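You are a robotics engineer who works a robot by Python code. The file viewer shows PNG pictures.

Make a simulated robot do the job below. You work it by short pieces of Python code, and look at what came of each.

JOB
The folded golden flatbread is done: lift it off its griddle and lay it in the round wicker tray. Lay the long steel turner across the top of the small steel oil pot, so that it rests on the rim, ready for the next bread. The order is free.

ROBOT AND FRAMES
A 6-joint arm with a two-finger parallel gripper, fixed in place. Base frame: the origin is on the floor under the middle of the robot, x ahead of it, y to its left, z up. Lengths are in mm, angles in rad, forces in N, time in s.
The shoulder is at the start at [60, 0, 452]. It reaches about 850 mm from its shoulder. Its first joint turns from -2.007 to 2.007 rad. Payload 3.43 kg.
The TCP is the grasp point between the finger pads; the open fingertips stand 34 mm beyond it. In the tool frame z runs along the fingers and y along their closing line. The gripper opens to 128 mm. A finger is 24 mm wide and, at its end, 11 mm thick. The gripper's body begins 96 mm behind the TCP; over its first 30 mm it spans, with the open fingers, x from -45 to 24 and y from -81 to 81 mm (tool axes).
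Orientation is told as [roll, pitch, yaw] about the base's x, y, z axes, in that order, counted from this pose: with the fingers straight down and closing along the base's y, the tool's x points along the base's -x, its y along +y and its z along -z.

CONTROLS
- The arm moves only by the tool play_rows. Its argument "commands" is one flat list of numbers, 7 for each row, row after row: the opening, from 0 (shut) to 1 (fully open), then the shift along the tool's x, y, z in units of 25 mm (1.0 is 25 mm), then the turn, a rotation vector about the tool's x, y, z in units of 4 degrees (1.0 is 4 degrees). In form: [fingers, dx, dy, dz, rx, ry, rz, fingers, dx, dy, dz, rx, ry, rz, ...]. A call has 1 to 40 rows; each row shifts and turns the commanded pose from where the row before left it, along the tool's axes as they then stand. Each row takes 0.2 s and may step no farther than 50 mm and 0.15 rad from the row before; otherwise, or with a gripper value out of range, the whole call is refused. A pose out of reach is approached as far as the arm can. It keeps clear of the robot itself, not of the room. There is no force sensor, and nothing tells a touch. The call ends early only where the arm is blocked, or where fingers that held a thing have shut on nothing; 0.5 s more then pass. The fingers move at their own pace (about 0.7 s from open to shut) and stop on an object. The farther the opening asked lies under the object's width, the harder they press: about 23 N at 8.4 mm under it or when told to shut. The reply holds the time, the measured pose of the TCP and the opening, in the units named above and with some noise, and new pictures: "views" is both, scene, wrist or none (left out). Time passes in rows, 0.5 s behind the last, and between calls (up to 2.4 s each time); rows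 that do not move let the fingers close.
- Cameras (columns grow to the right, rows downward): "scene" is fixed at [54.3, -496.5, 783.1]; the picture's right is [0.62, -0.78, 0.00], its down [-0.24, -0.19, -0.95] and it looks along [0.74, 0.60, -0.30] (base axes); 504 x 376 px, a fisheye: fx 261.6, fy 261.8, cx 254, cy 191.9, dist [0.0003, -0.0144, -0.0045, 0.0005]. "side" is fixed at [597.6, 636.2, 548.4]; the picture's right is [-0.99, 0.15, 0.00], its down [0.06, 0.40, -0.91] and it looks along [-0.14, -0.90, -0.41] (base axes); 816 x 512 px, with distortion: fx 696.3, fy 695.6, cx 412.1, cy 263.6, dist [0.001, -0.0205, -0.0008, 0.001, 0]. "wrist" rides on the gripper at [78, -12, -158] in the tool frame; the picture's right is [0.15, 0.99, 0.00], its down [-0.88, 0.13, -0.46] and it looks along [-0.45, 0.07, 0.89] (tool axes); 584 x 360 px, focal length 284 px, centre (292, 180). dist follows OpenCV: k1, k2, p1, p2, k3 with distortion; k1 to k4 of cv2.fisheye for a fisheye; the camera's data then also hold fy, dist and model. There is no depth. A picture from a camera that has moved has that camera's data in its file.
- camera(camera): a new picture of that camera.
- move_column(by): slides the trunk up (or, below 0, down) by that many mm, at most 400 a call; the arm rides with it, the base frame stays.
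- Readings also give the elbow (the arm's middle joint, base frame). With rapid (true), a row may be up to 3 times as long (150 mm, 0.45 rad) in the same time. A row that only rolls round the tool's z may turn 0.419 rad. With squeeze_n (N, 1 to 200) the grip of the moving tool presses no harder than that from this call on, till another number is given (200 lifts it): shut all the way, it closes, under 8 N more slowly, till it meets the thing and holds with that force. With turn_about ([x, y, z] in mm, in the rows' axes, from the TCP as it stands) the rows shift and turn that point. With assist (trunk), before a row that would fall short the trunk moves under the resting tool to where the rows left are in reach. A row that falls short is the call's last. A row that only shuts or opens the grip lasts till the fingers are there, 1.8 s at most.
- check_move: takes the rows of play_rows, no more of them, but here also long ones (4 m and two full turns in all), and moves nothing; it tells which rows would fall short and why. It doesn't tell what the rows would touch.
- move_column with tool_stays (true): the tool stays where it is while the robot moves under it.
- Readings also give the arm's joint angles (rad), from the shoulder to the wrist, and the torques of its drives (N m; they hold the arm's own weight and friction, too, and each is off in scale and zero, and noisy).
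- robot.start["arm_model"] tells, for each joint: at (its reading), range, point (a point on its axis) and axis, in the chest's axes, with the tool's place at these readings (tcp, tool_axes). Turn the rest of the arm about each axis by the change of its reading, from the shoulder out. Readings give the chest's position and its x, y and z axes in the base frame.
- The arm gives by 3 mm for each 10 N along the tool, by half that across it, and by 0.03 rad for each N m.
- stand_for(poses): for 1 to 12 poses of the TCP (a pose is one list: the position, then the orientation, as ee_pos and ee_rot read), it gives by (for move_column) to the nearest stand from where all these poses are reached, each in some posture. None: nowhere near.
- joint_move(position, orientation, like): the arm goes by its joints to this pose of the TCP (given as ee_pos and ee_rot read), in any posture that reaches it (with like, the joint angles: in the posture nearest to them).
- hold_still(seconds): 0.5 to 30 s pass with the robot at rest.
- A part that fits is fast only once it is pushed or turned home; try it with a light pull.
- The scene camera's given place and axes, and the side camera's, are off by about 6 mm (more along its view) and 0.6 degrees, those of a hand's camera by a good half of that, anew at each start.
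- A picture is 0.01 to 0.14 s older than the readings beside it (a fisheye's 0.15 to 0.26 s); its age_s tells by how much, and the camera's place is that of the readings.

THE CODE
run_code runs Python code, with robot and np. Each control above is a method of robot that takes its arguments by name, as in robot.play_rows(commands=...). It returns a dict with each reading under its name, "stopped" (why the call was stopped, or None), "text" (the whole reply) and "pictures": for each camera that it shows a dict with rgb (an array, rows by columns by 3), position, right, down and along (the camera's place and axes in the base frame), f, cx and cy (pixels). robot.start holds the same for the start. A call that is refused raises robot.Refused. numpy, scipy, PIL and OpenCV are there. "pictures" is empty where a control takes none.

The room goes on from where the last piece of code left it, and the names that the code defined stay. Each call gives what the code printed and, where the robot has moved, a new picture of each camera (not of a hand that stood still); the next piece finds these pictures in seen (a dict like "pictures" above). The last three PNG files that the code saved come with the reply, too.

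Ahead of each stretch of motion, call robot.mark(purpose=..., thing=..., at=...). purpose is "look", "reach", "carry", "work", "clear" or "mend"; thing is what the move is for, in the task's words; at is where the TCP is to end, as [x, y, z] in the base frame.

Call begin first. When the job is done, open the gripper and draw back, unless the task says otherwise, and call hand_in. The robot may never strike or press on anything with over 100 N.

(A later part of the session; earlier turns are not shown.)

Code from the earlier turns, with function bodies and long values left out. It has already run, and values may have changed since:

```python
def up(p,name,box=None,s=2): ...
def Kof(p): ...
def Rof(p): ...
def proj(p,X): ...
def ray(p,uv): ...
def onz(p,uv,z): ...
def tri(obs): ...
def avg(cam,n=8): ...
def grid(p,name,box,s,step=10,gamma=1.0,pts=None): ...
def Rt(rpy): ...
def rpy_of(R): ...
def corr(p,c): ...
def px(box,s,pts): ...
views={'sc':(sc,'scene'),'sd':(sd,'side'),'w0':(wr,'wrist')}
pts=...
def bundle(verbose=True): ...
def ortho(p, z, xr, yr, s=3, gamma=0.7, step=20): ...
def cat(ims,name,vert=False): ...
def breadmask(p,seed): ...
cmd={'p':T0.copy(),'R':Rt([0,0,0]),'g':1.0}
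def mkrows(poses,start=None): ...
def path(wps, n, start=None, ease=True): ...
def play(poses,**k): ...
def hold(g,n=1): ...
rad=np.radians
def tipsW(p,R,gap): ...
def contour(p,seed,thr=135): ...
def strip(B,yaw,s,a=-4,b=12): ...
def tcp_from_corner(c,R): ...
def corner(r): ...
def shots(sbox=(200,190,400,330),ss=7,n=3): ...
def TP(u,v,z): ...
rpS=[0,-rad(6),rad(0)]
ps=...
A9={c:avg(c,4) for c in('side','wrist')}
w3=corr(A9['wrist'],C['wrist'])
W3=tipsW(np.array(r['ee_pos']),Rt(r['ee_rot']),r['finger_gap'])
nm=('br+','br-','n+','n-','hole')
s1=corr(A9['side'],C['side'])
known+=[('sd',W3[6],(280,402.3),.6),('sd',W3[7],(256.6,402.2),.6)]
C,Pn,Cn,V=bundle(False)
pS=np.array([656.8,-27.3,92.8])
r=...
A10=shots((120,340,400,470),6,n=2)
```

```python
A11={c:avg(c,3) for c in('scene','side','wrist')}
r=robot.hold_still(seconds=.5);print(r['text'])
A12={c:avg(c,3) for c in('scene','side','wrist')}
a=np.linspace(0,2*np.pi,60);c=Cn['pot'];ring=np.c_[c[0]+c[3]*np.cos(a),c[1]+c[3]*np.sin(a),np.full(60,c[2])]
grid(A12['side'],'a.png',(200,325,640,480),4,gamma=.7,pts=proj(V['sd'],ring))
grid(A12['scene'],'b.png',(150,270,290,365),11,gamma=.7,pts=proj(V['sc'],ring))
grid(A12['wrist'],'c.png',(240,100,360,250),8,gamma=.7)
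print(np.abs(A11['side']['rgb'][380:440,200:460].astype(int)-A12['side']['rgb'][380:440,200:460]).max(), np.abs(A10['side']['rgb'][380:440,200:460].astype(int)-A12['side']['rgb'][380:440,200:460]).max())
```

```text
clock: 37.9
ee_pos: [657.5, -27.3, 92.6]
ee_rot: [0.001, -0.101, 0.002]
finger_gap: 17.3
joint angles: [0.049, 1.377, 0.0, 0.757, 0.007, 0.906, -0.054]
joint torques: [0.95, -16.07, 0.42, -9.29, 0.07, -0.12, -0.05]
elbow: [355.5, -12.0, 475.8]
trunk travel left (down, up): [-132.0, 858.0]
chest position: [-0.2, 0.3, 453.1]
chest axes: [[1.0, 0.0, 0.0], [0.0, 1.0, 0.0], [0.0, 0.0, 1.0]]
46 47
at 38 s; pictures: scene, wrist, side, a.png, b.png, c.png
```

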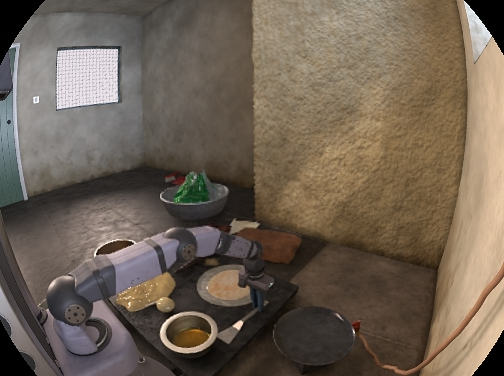

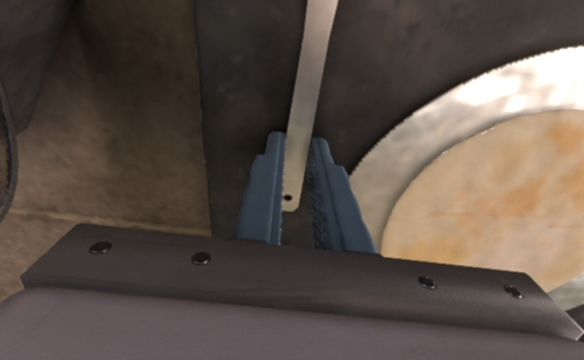

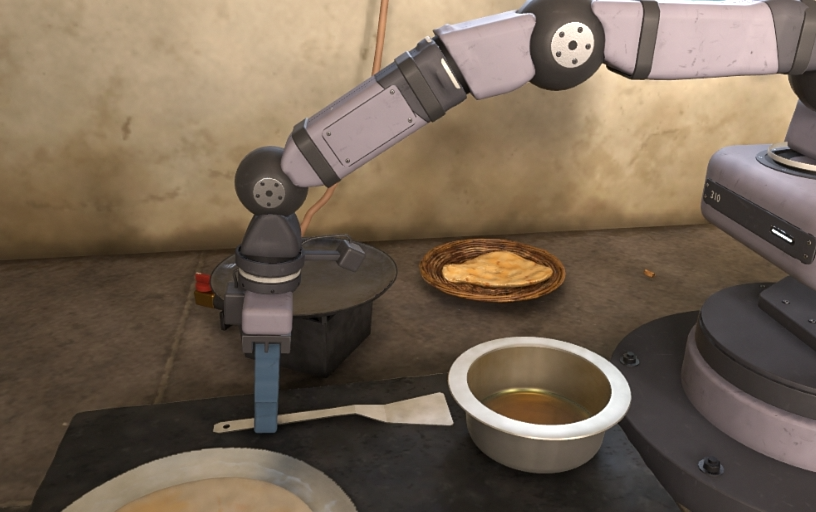

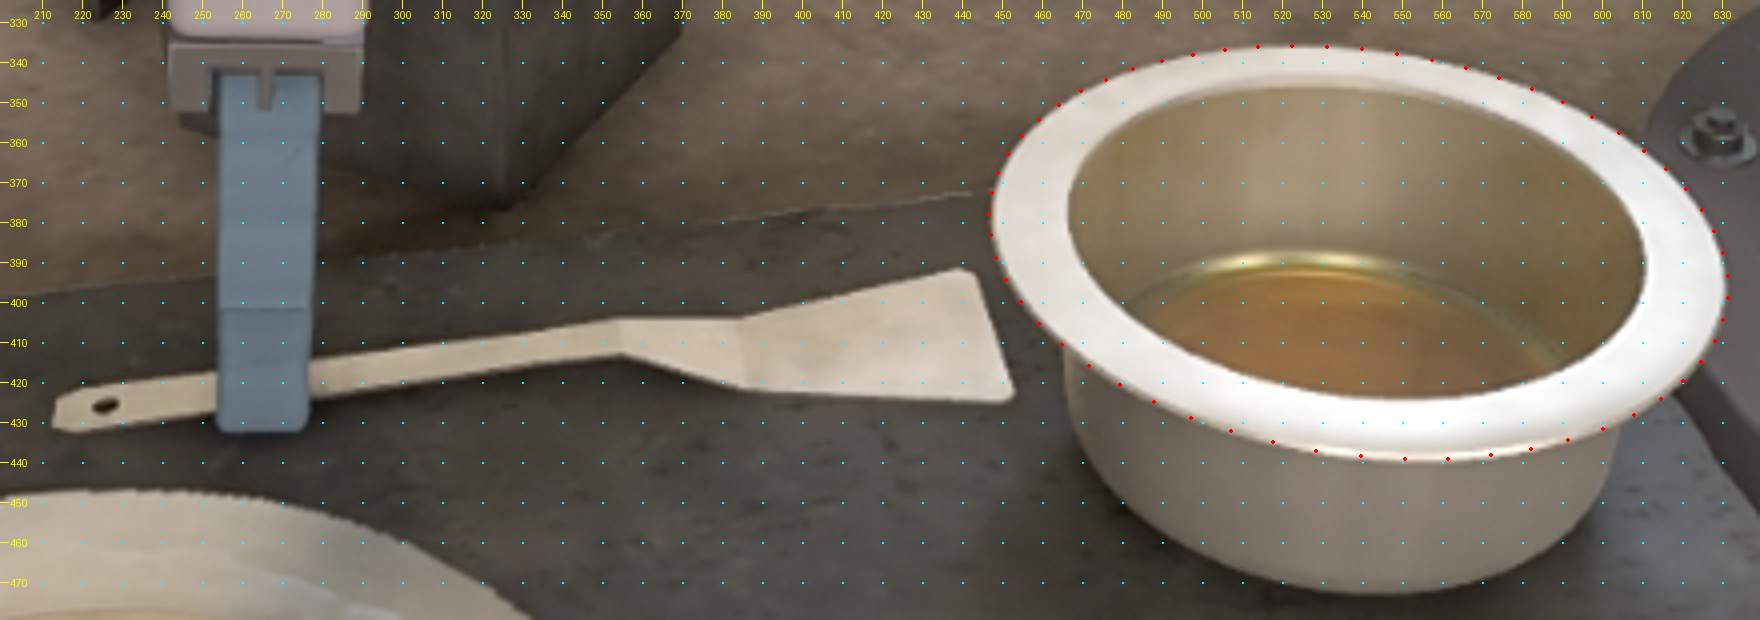

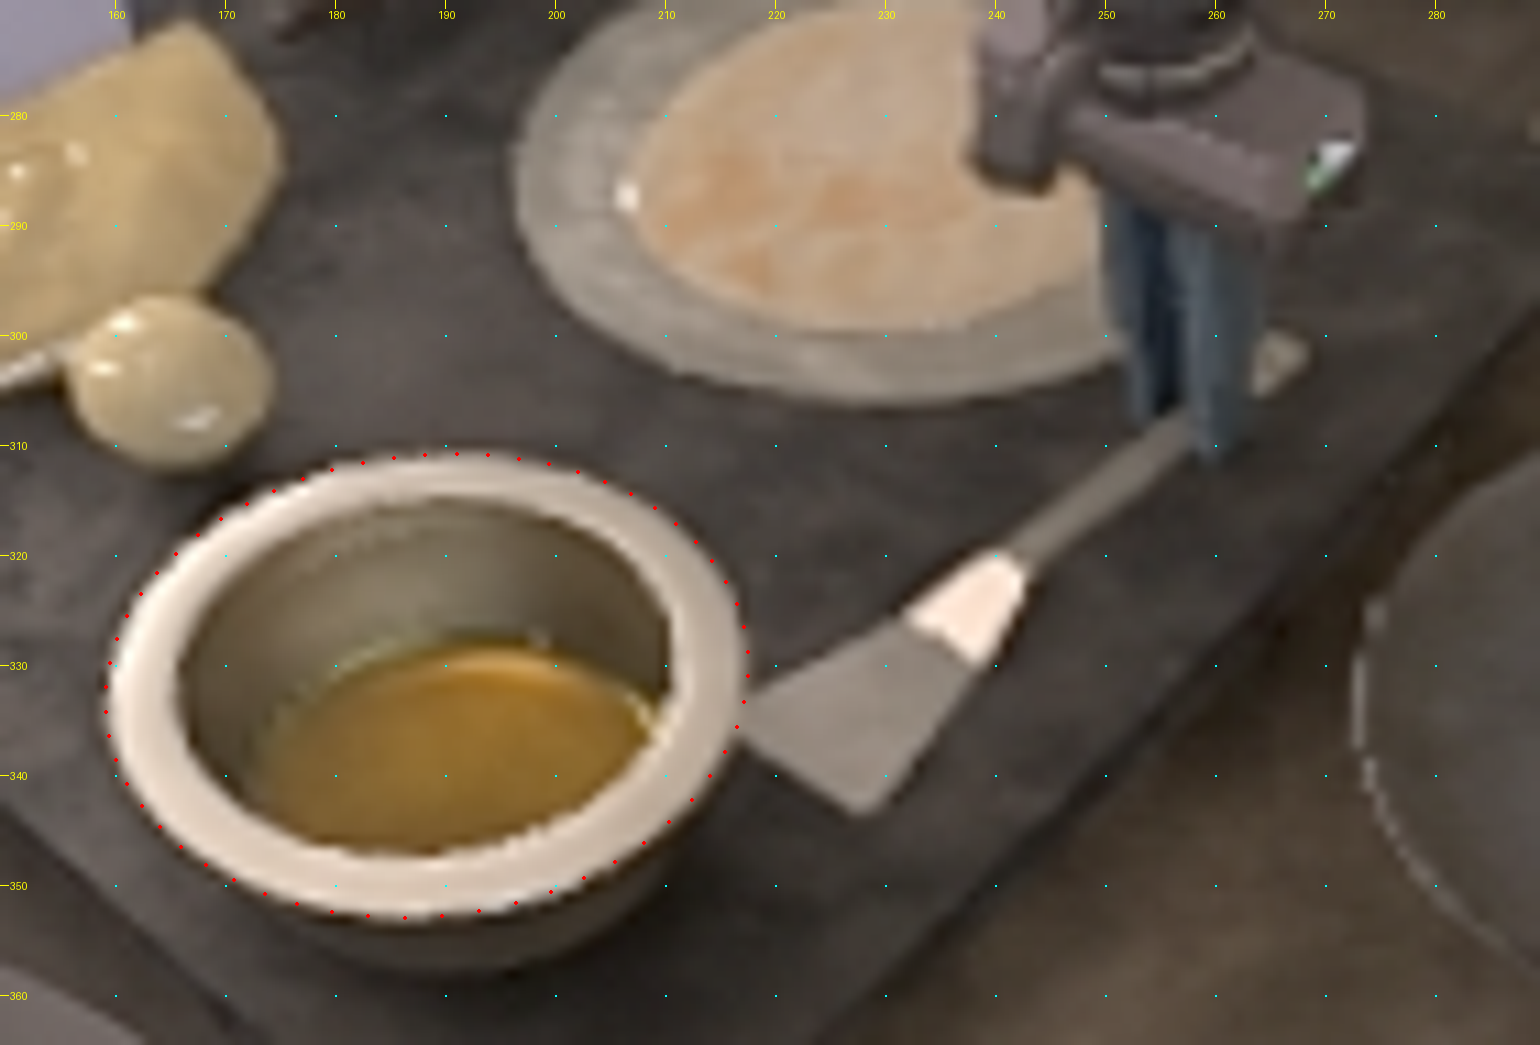

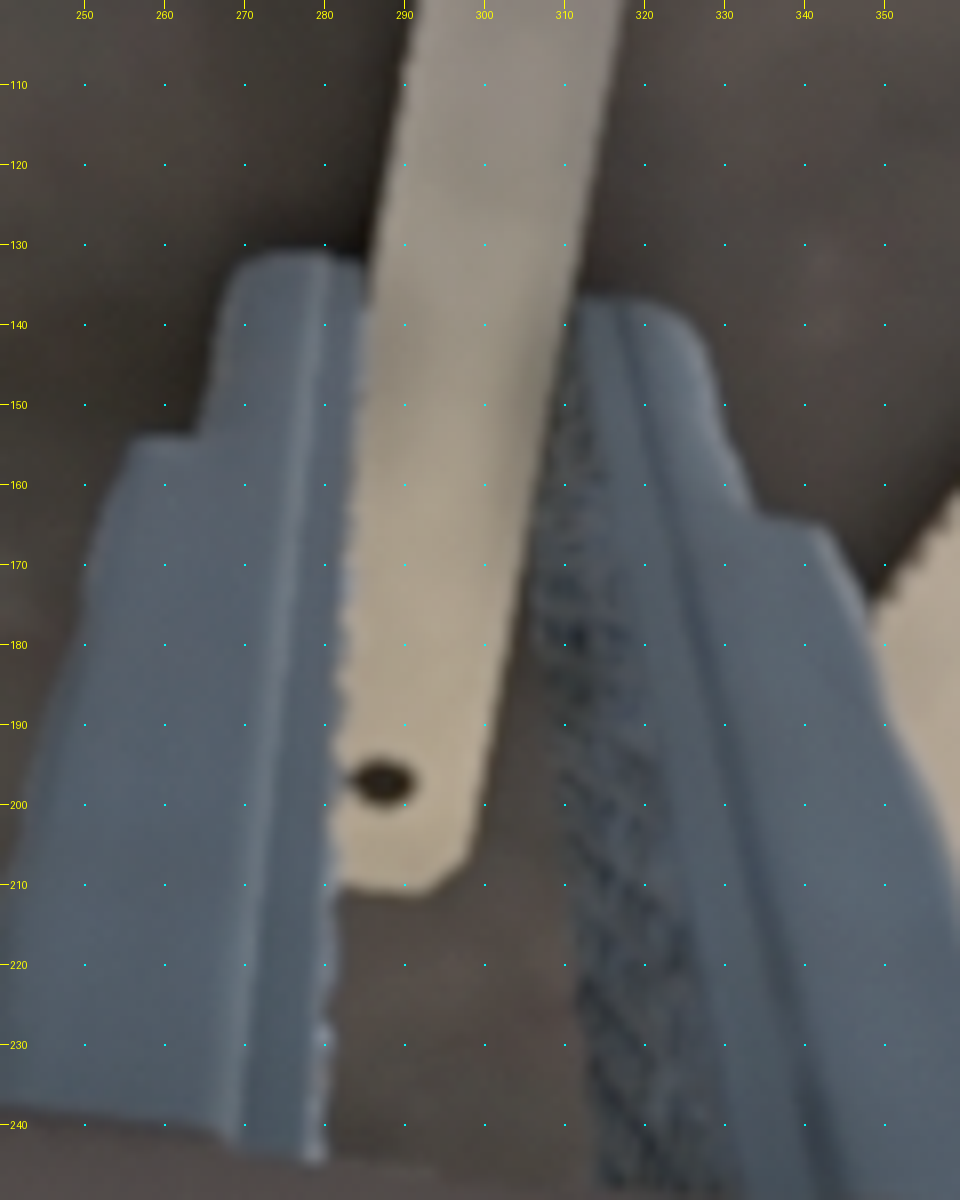

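```python
nk=onz(V['sd'],[(354.3,404),(355,413)],66.5);print(nk,onz(V['sd'],[(225.8,425.8)],57.7),onz(corr(A12['wrist'],C['wrist']),[(287.4,197.2)],57.7),onz(corr(A12['wrist'],C['wrist']),[(322.3,0)],65.5))
xg=nk[:,0].mean()+25
robot.mark(purpose='mend',thing='long steel turner',at=[float(xg),-27.5,91.5])
ps=hold(.27)+path([([xg,-27.5,91.6],[0,-rad(1),0],.27)],7,start={**cmd,'g':.27})
r=play(ps);print(corner(r))
A13=shots((200,340,480,470),6,n=2)
```

```text
[[558.5   -37.91   66.5  ]
 [559.039 -20.43   66.5  ]] [[704.89  -29.183  57.7  ]] [[704.775 -28.979  57.7  ]] [[567.481 -28.836  65.5  ]]
clock: 40.2
ee_pos: [584.4, -27.5, 91.5]
ee_rot: [-0.001, -0.025, 0.001]
finger_gap: 34.1
joint angles: [0.051, 1.161, 0.0, 1.229, 0.0, 0.728, -0.052]
joint torques: [1.13, -13.68, 0.63, -8.24, 0.13, 0.34, -0.04]
elbow: [343.4, -15.9, 541.5]
joints allow a turn about the tool's z of: [2.967, -2.967]
trunk travel left (down, up): [-132.0, 858.0]
chest position: [-0.2, 0.3, 453.1]
chest axes: [[1.0, 0.0, 0.0001], [0.0, 1.0, 0.0], [-0.0001, 0.0, 1.0]]
stopped None cmd [583.769 -27.5    91.6  ] [ 0.    -0.017  0.   ]
[[573.27  -44.595  57.228]
 [573.237 -10.495  57.194]]
at 40 s; pictures: scene, wrist, side, b.png, c.png
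```

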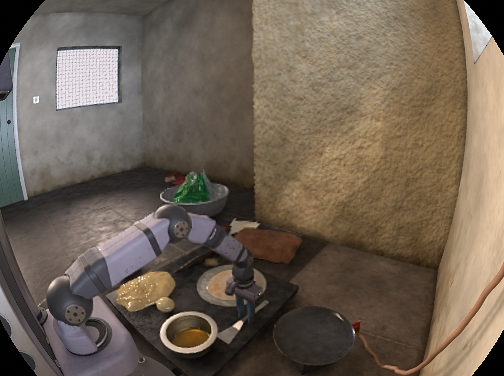

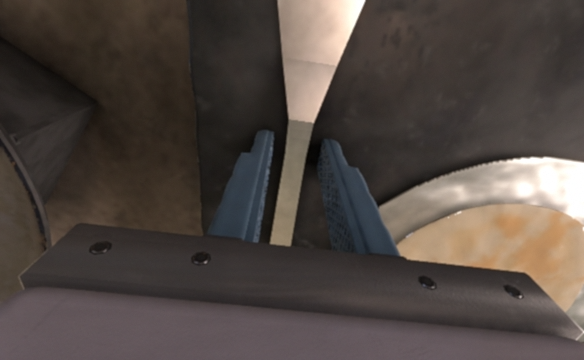

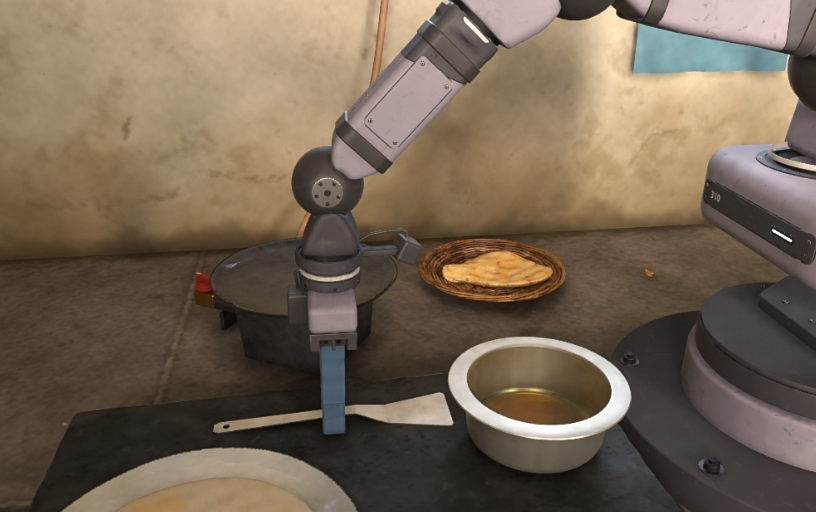

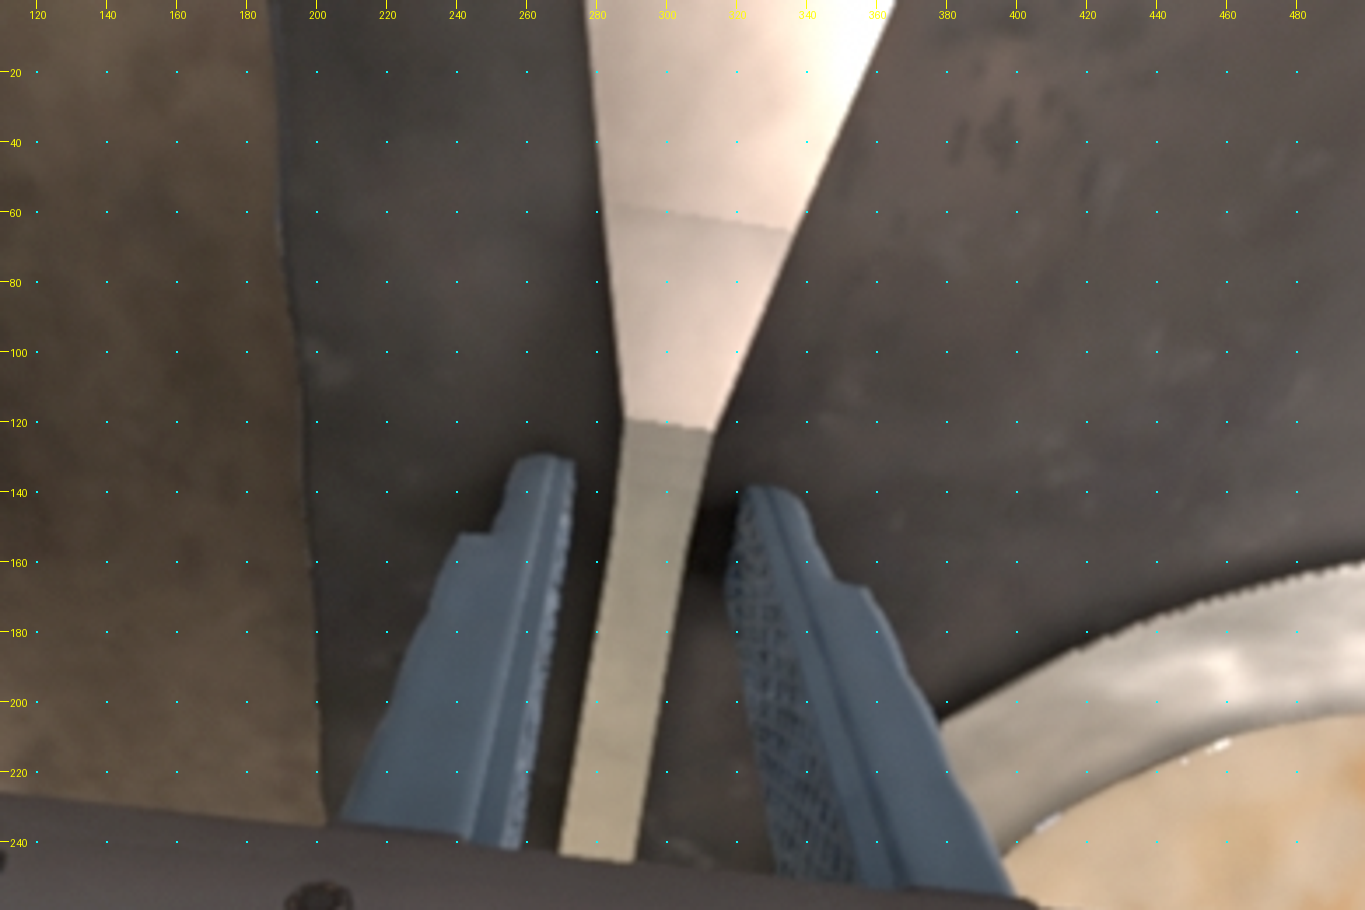

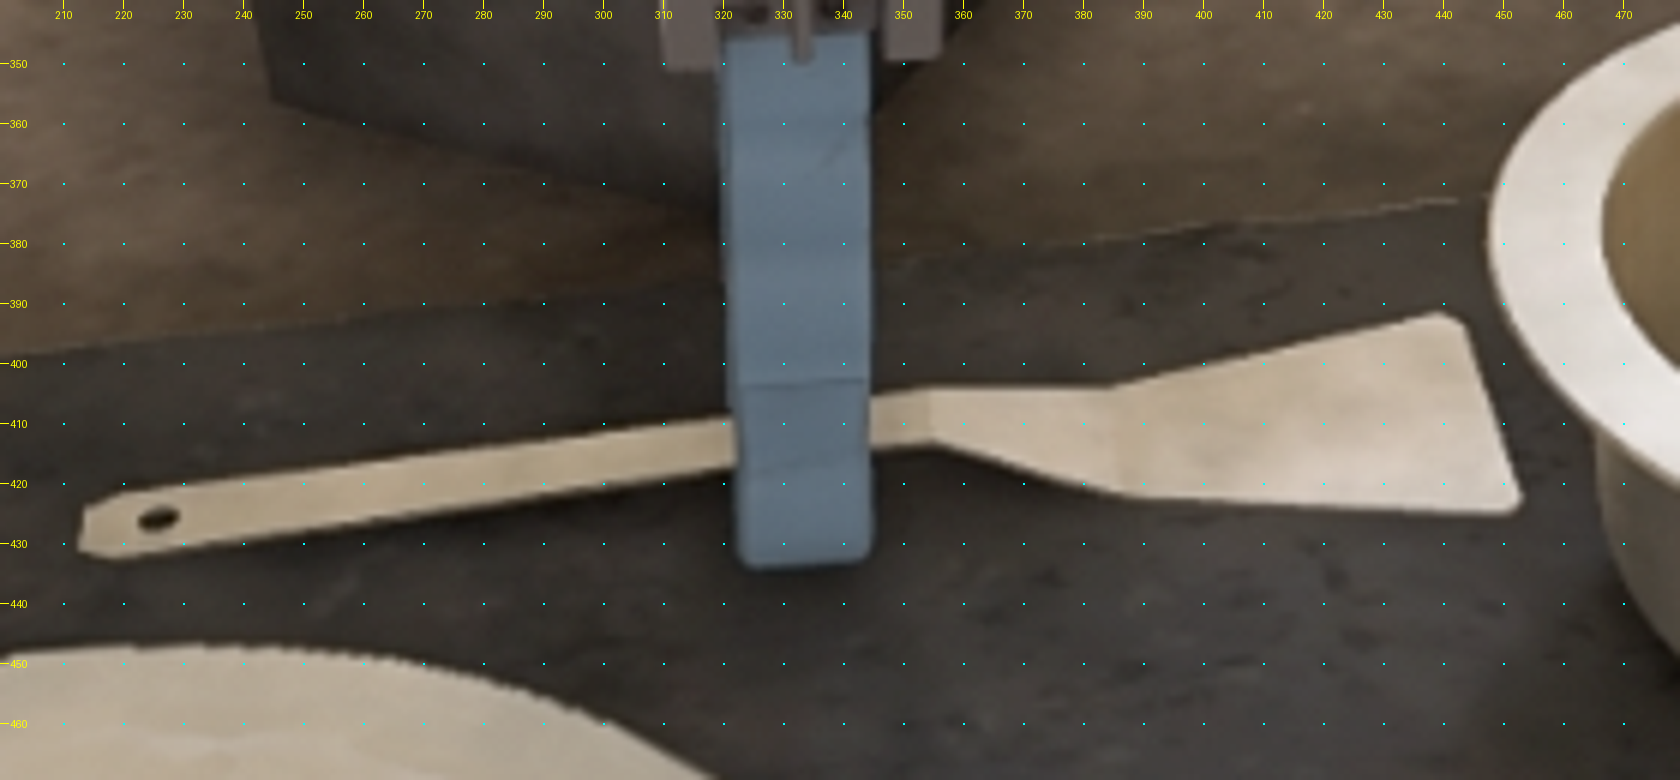

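```python
p=cmd['p']+[0,-.8,.6]
r=play([(p,cmd['R'],.2),(p,cmd['R'],0.)],squeeze_n=6)
A14=shots((200,340,480,470),6,n=2)
```

```text
clock: 41.8
ee_pos: [584.4, -28.0, 91.9]
ee_rot: [-0.002, -0.023, 0.002]
finger_gap: 16.2
joint angles: [0.052, 1.162, 0.0, 1.223, 0.0, 0.735, -0.054]
joint torques: [1.19, -14.69, 0.41, -8.44, 0.04, 0.09, -0.02]
elbow: [347.4, -16.4, 539.6]
joints allow a turn about the tool's z of: [2.967, -2.967]
trunk travel left (down, up): [-132.0, 858.0]
chest position: [-0.2, 0.3, 453.1]
chest axes: [[1.0, 0.0, 0.0], [0.0, 1.0, 0.0], [0.0, 0.0, 1.0]]
stopped None cmd [583.769 -28.3    92.2  ] [ 0.    -0.017  0.   ]
at 42 s; pictures: scene, wrist, side, b.png, c.png
```

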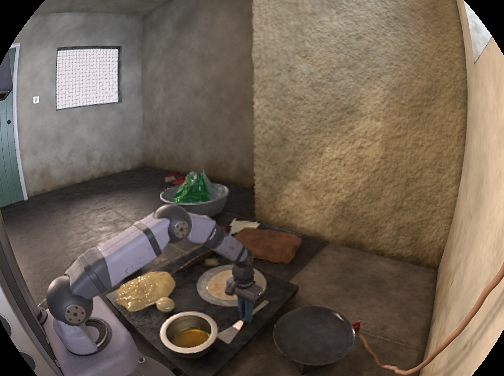

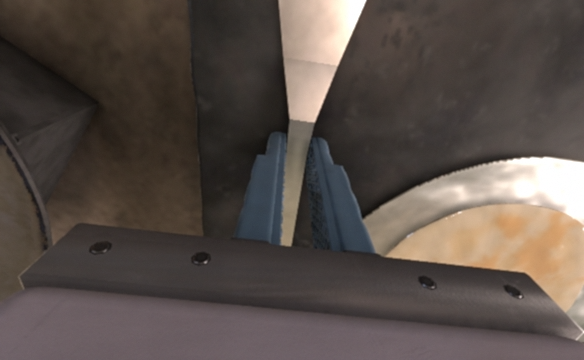

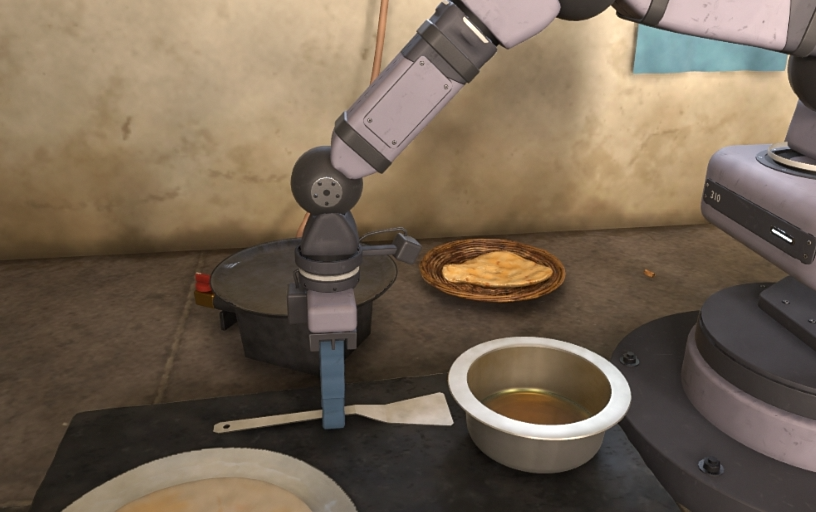

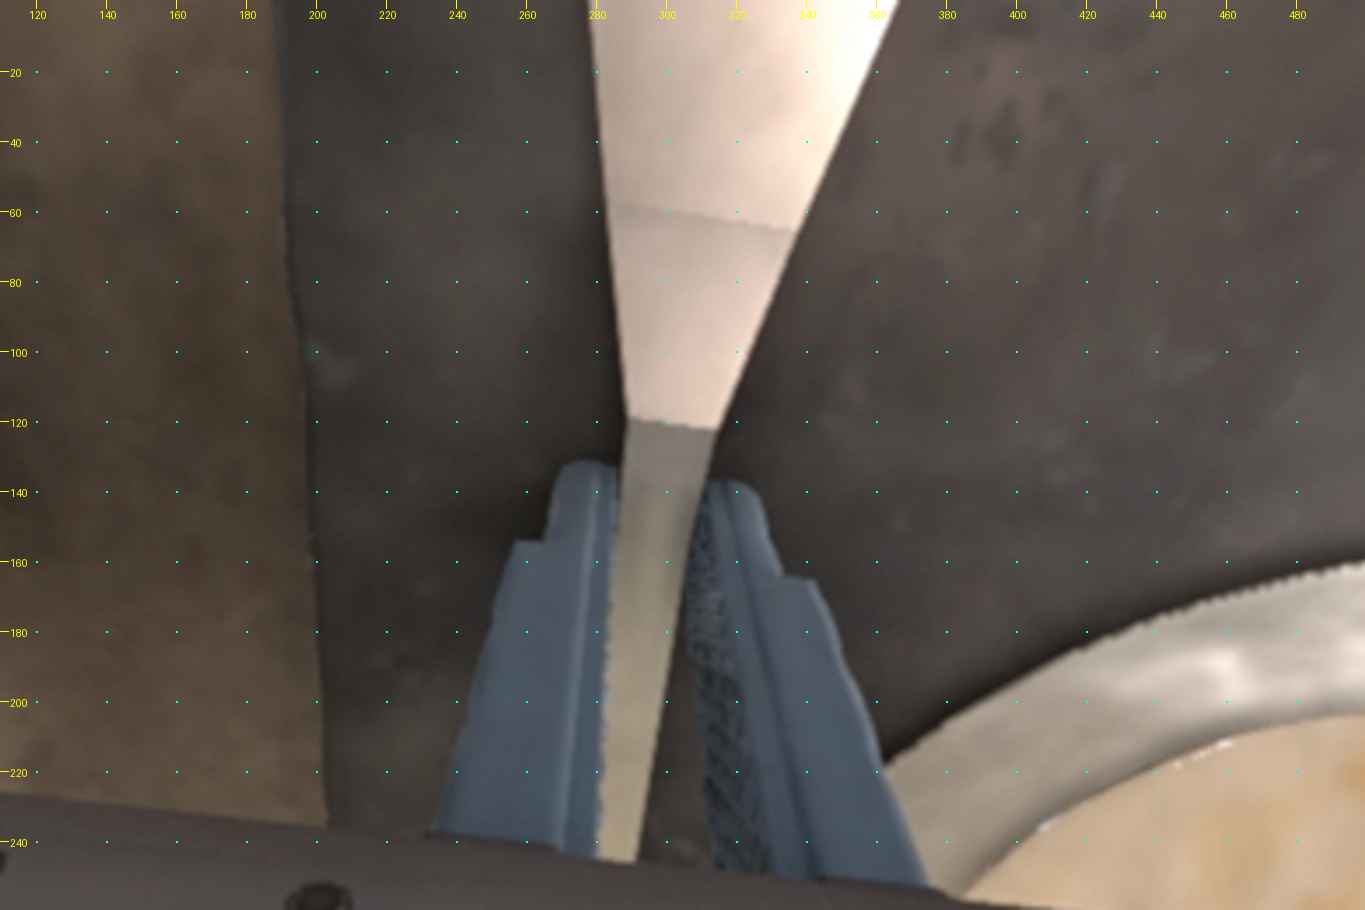

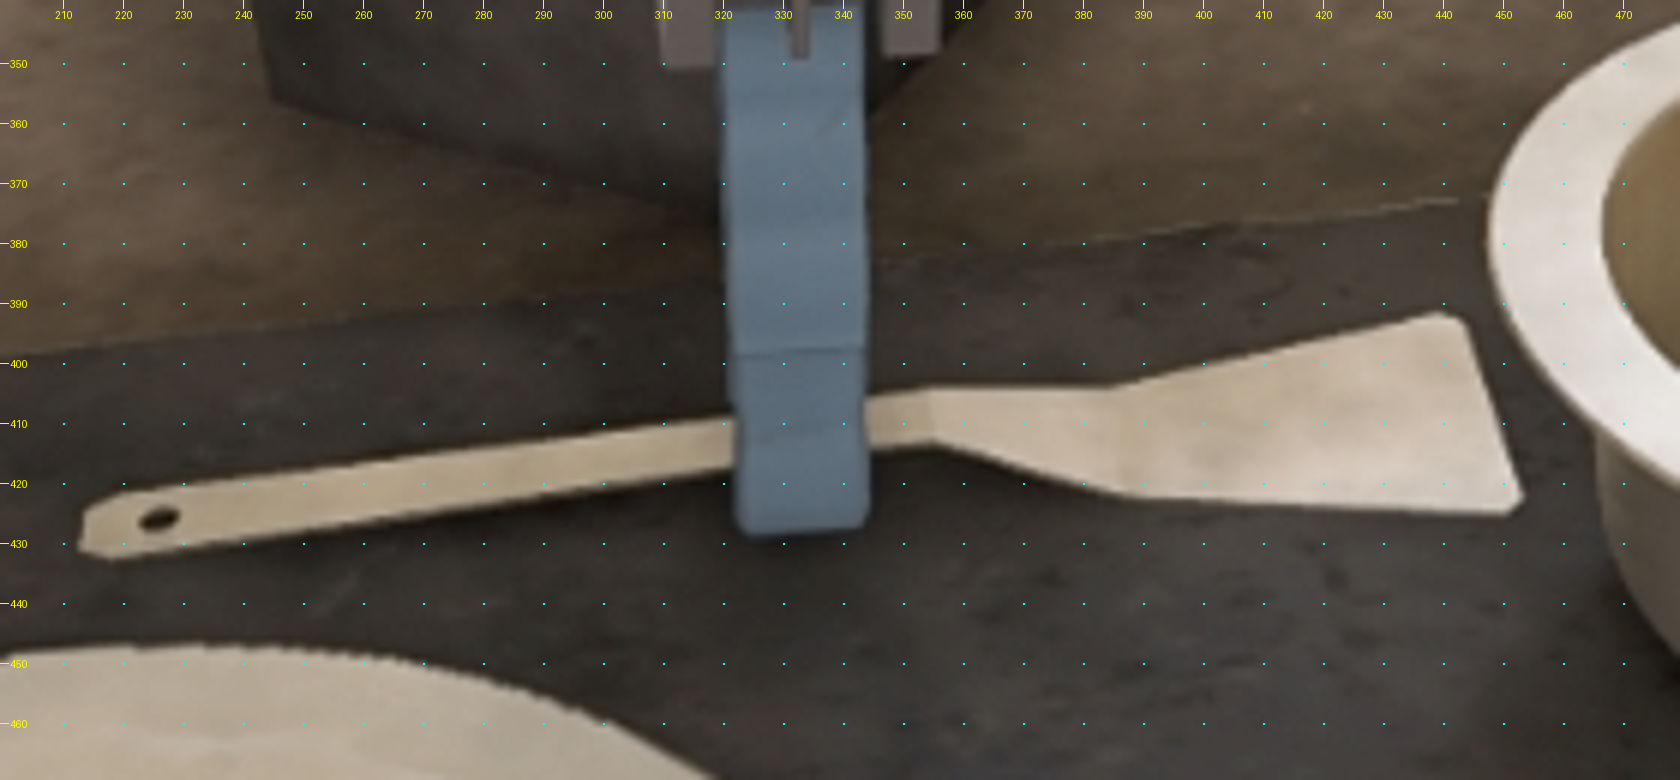

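```python
pG=cmd['p'].copy();rpG=[0,-rad(1),0]
robot.mark(purpose='carry',thing='long steel turner',at=[367,33,163])
r=play(hold(0.)+path([(pG+[8,-1,14],rpG,0),(pG+[24,-3,45],rpG,0)],6),squeeze_n=16)
A15=shots((180,310,480,450),6,n=2)
```

```text
clock: 43.7
ee_pos: [608.9, -30.7, 136.9]
ee_rot: [-0.002, -0.023, 0.002]
finger_gap: 15.8
joint angles: [0.056, 1.131, 0.0, 1.105, 0.0, 0.885, -0.058]
joint torques: [0.85, -15.42, 0.58, -8.51, 0.08, 0.12, -0.05]
elbow: [345.4, -16.3, 546.5]
joints allow a turn about the tool's z of: [2.967, -2.967]
trunk travel left (down, up): [-132.0, 858.0]
chest position: [-0.2, 0.3, 453.1]
chest axes: [[1.0, 0.0, 0.0], [0.0, 1.0, 0.0], [0.0, 0.0, 1.0]]
stopped None cmd [607.769 -31.3   137.2  ] [ 0.    -0.017  0.   ]
at 44 s; pictures: scene, wrist, side, b.png, c.png
```

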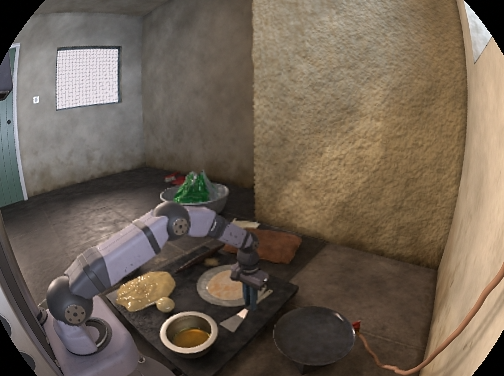

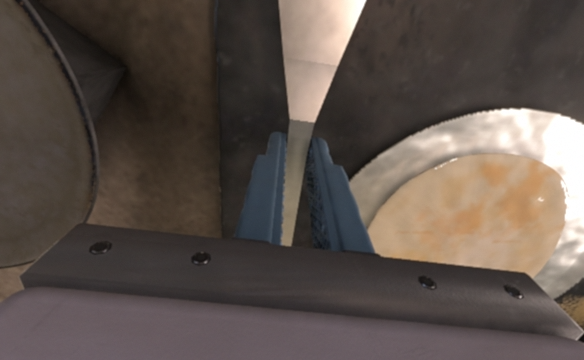

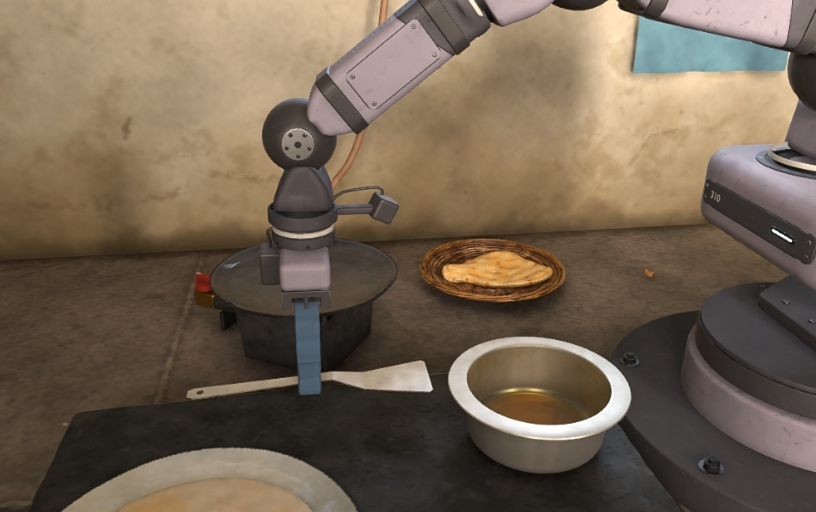

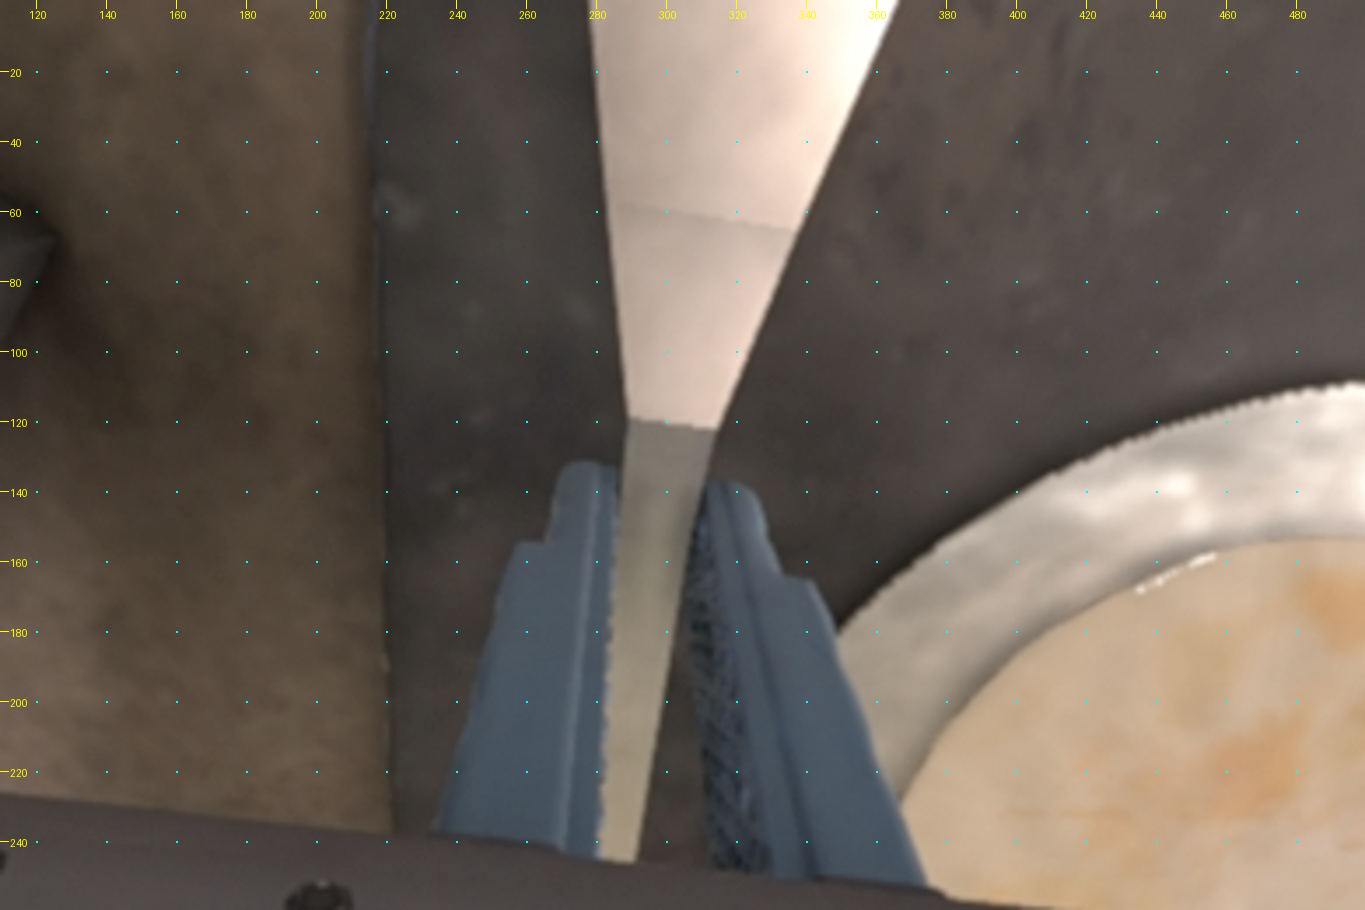

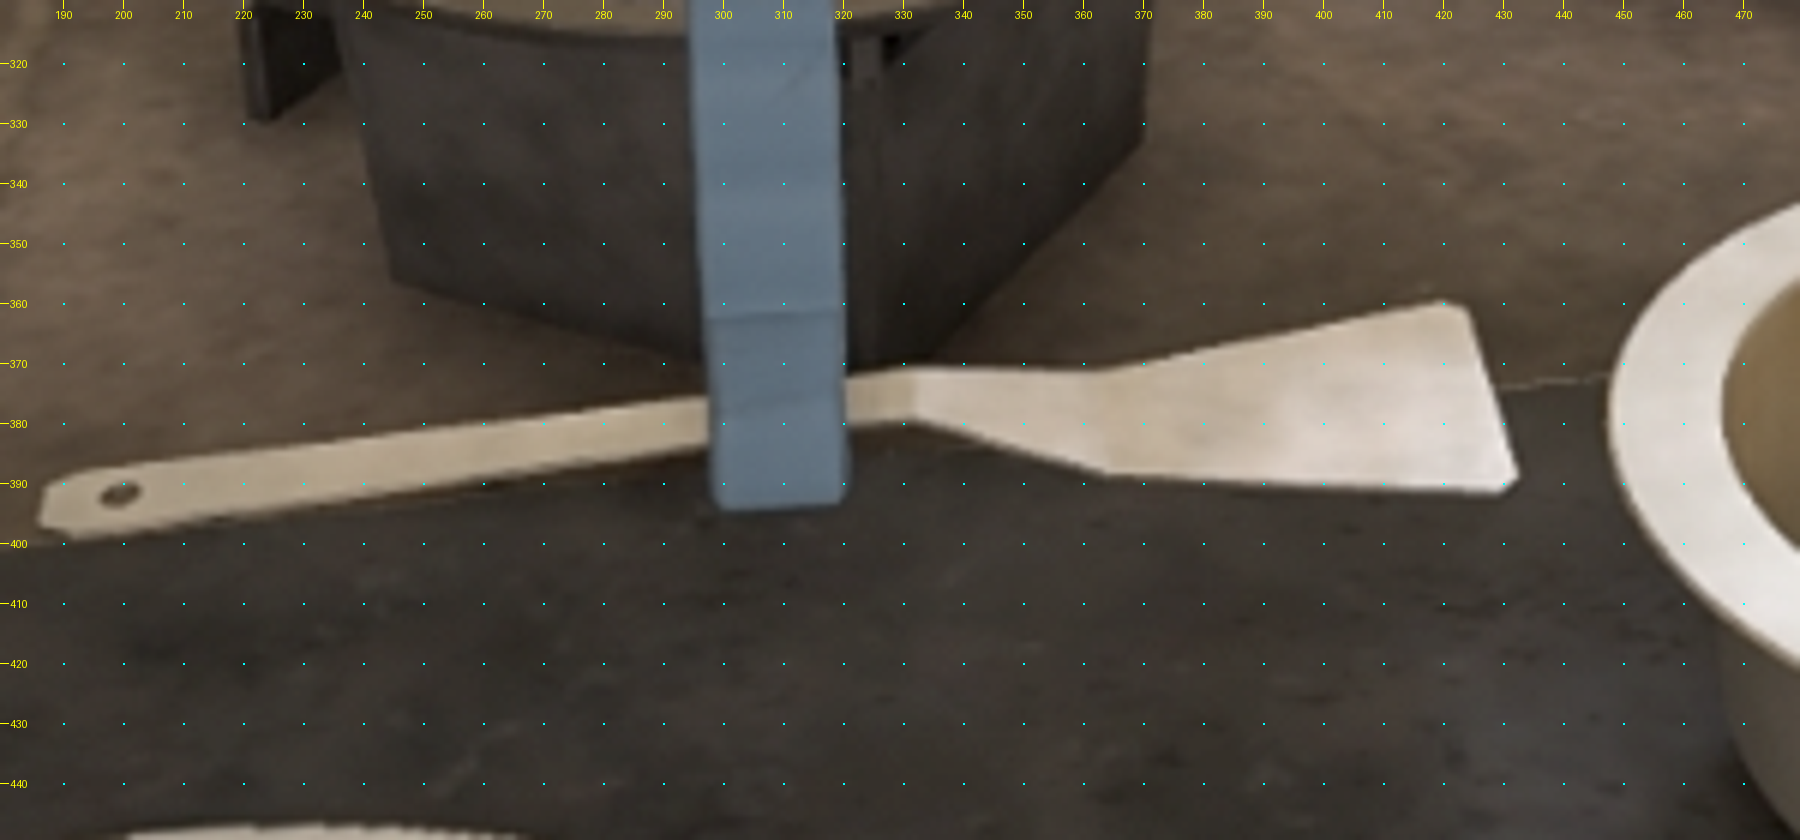

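```python
rpP=[0,rad(0),0]
ps=path([([606,-29,185],rpG,0),([550,-12,212],rpG,0),([420,25,208],rpP,0),([371,33.6,178],rpP,0)],16)
t=robot.check_move(commands=mkrows(ps))['text'];print(t)
if t.startswith('every'):
    r=play(ps)
    A16={c:avg(c,3) for c in('scene','side','wrist')}
    grid(A16['side'],'a.png',(380,280,700,450),5,gamma=.9)
    grid(A16['scene'],'b.png',(130,270,250,376),10,gamma=.8)
    w=corr(A16['wrist'],C['wrist']);grid(w,'c.png',(110,0,500,260),3.5,gamma=.8,step=20,pts=proj(w,np.r_[ring,[Cn['pot'][:3]]]))
```

```text
every row is in reach
clock: 47.1
ee_pos: [371.5, 33.2, 176.3]
ee_rot: [-0.002, 0.001, 0.0]
finger_gap: 15.8
joint angles: [-0.108, 0.49, 0.0, 2.281, -0.002, 0.37, 0.11]
joint torques: [1.56, -8.35, 0.52, -5.96, 0.2, 0.17, -0.09]
elbow: [229.2, 22.1, 698.3]
joints allow a turn about the tool's z of: [2.793, -3.142]
trunk travel left (down, up): [-132.0, 858.0]
chest position: [-0.2, 0.3, 453.1]
chest axes: [[1.0, 0.0, 0.0], [0.0, 1.0, 0.0], [0.0, 0.0, 1.0]]
stopped None cmd [371.   33.6 178. ] [0. 0. 0.]
at 47 s; pictures: scene, wrist, side, a.png, b.png, c.png
```

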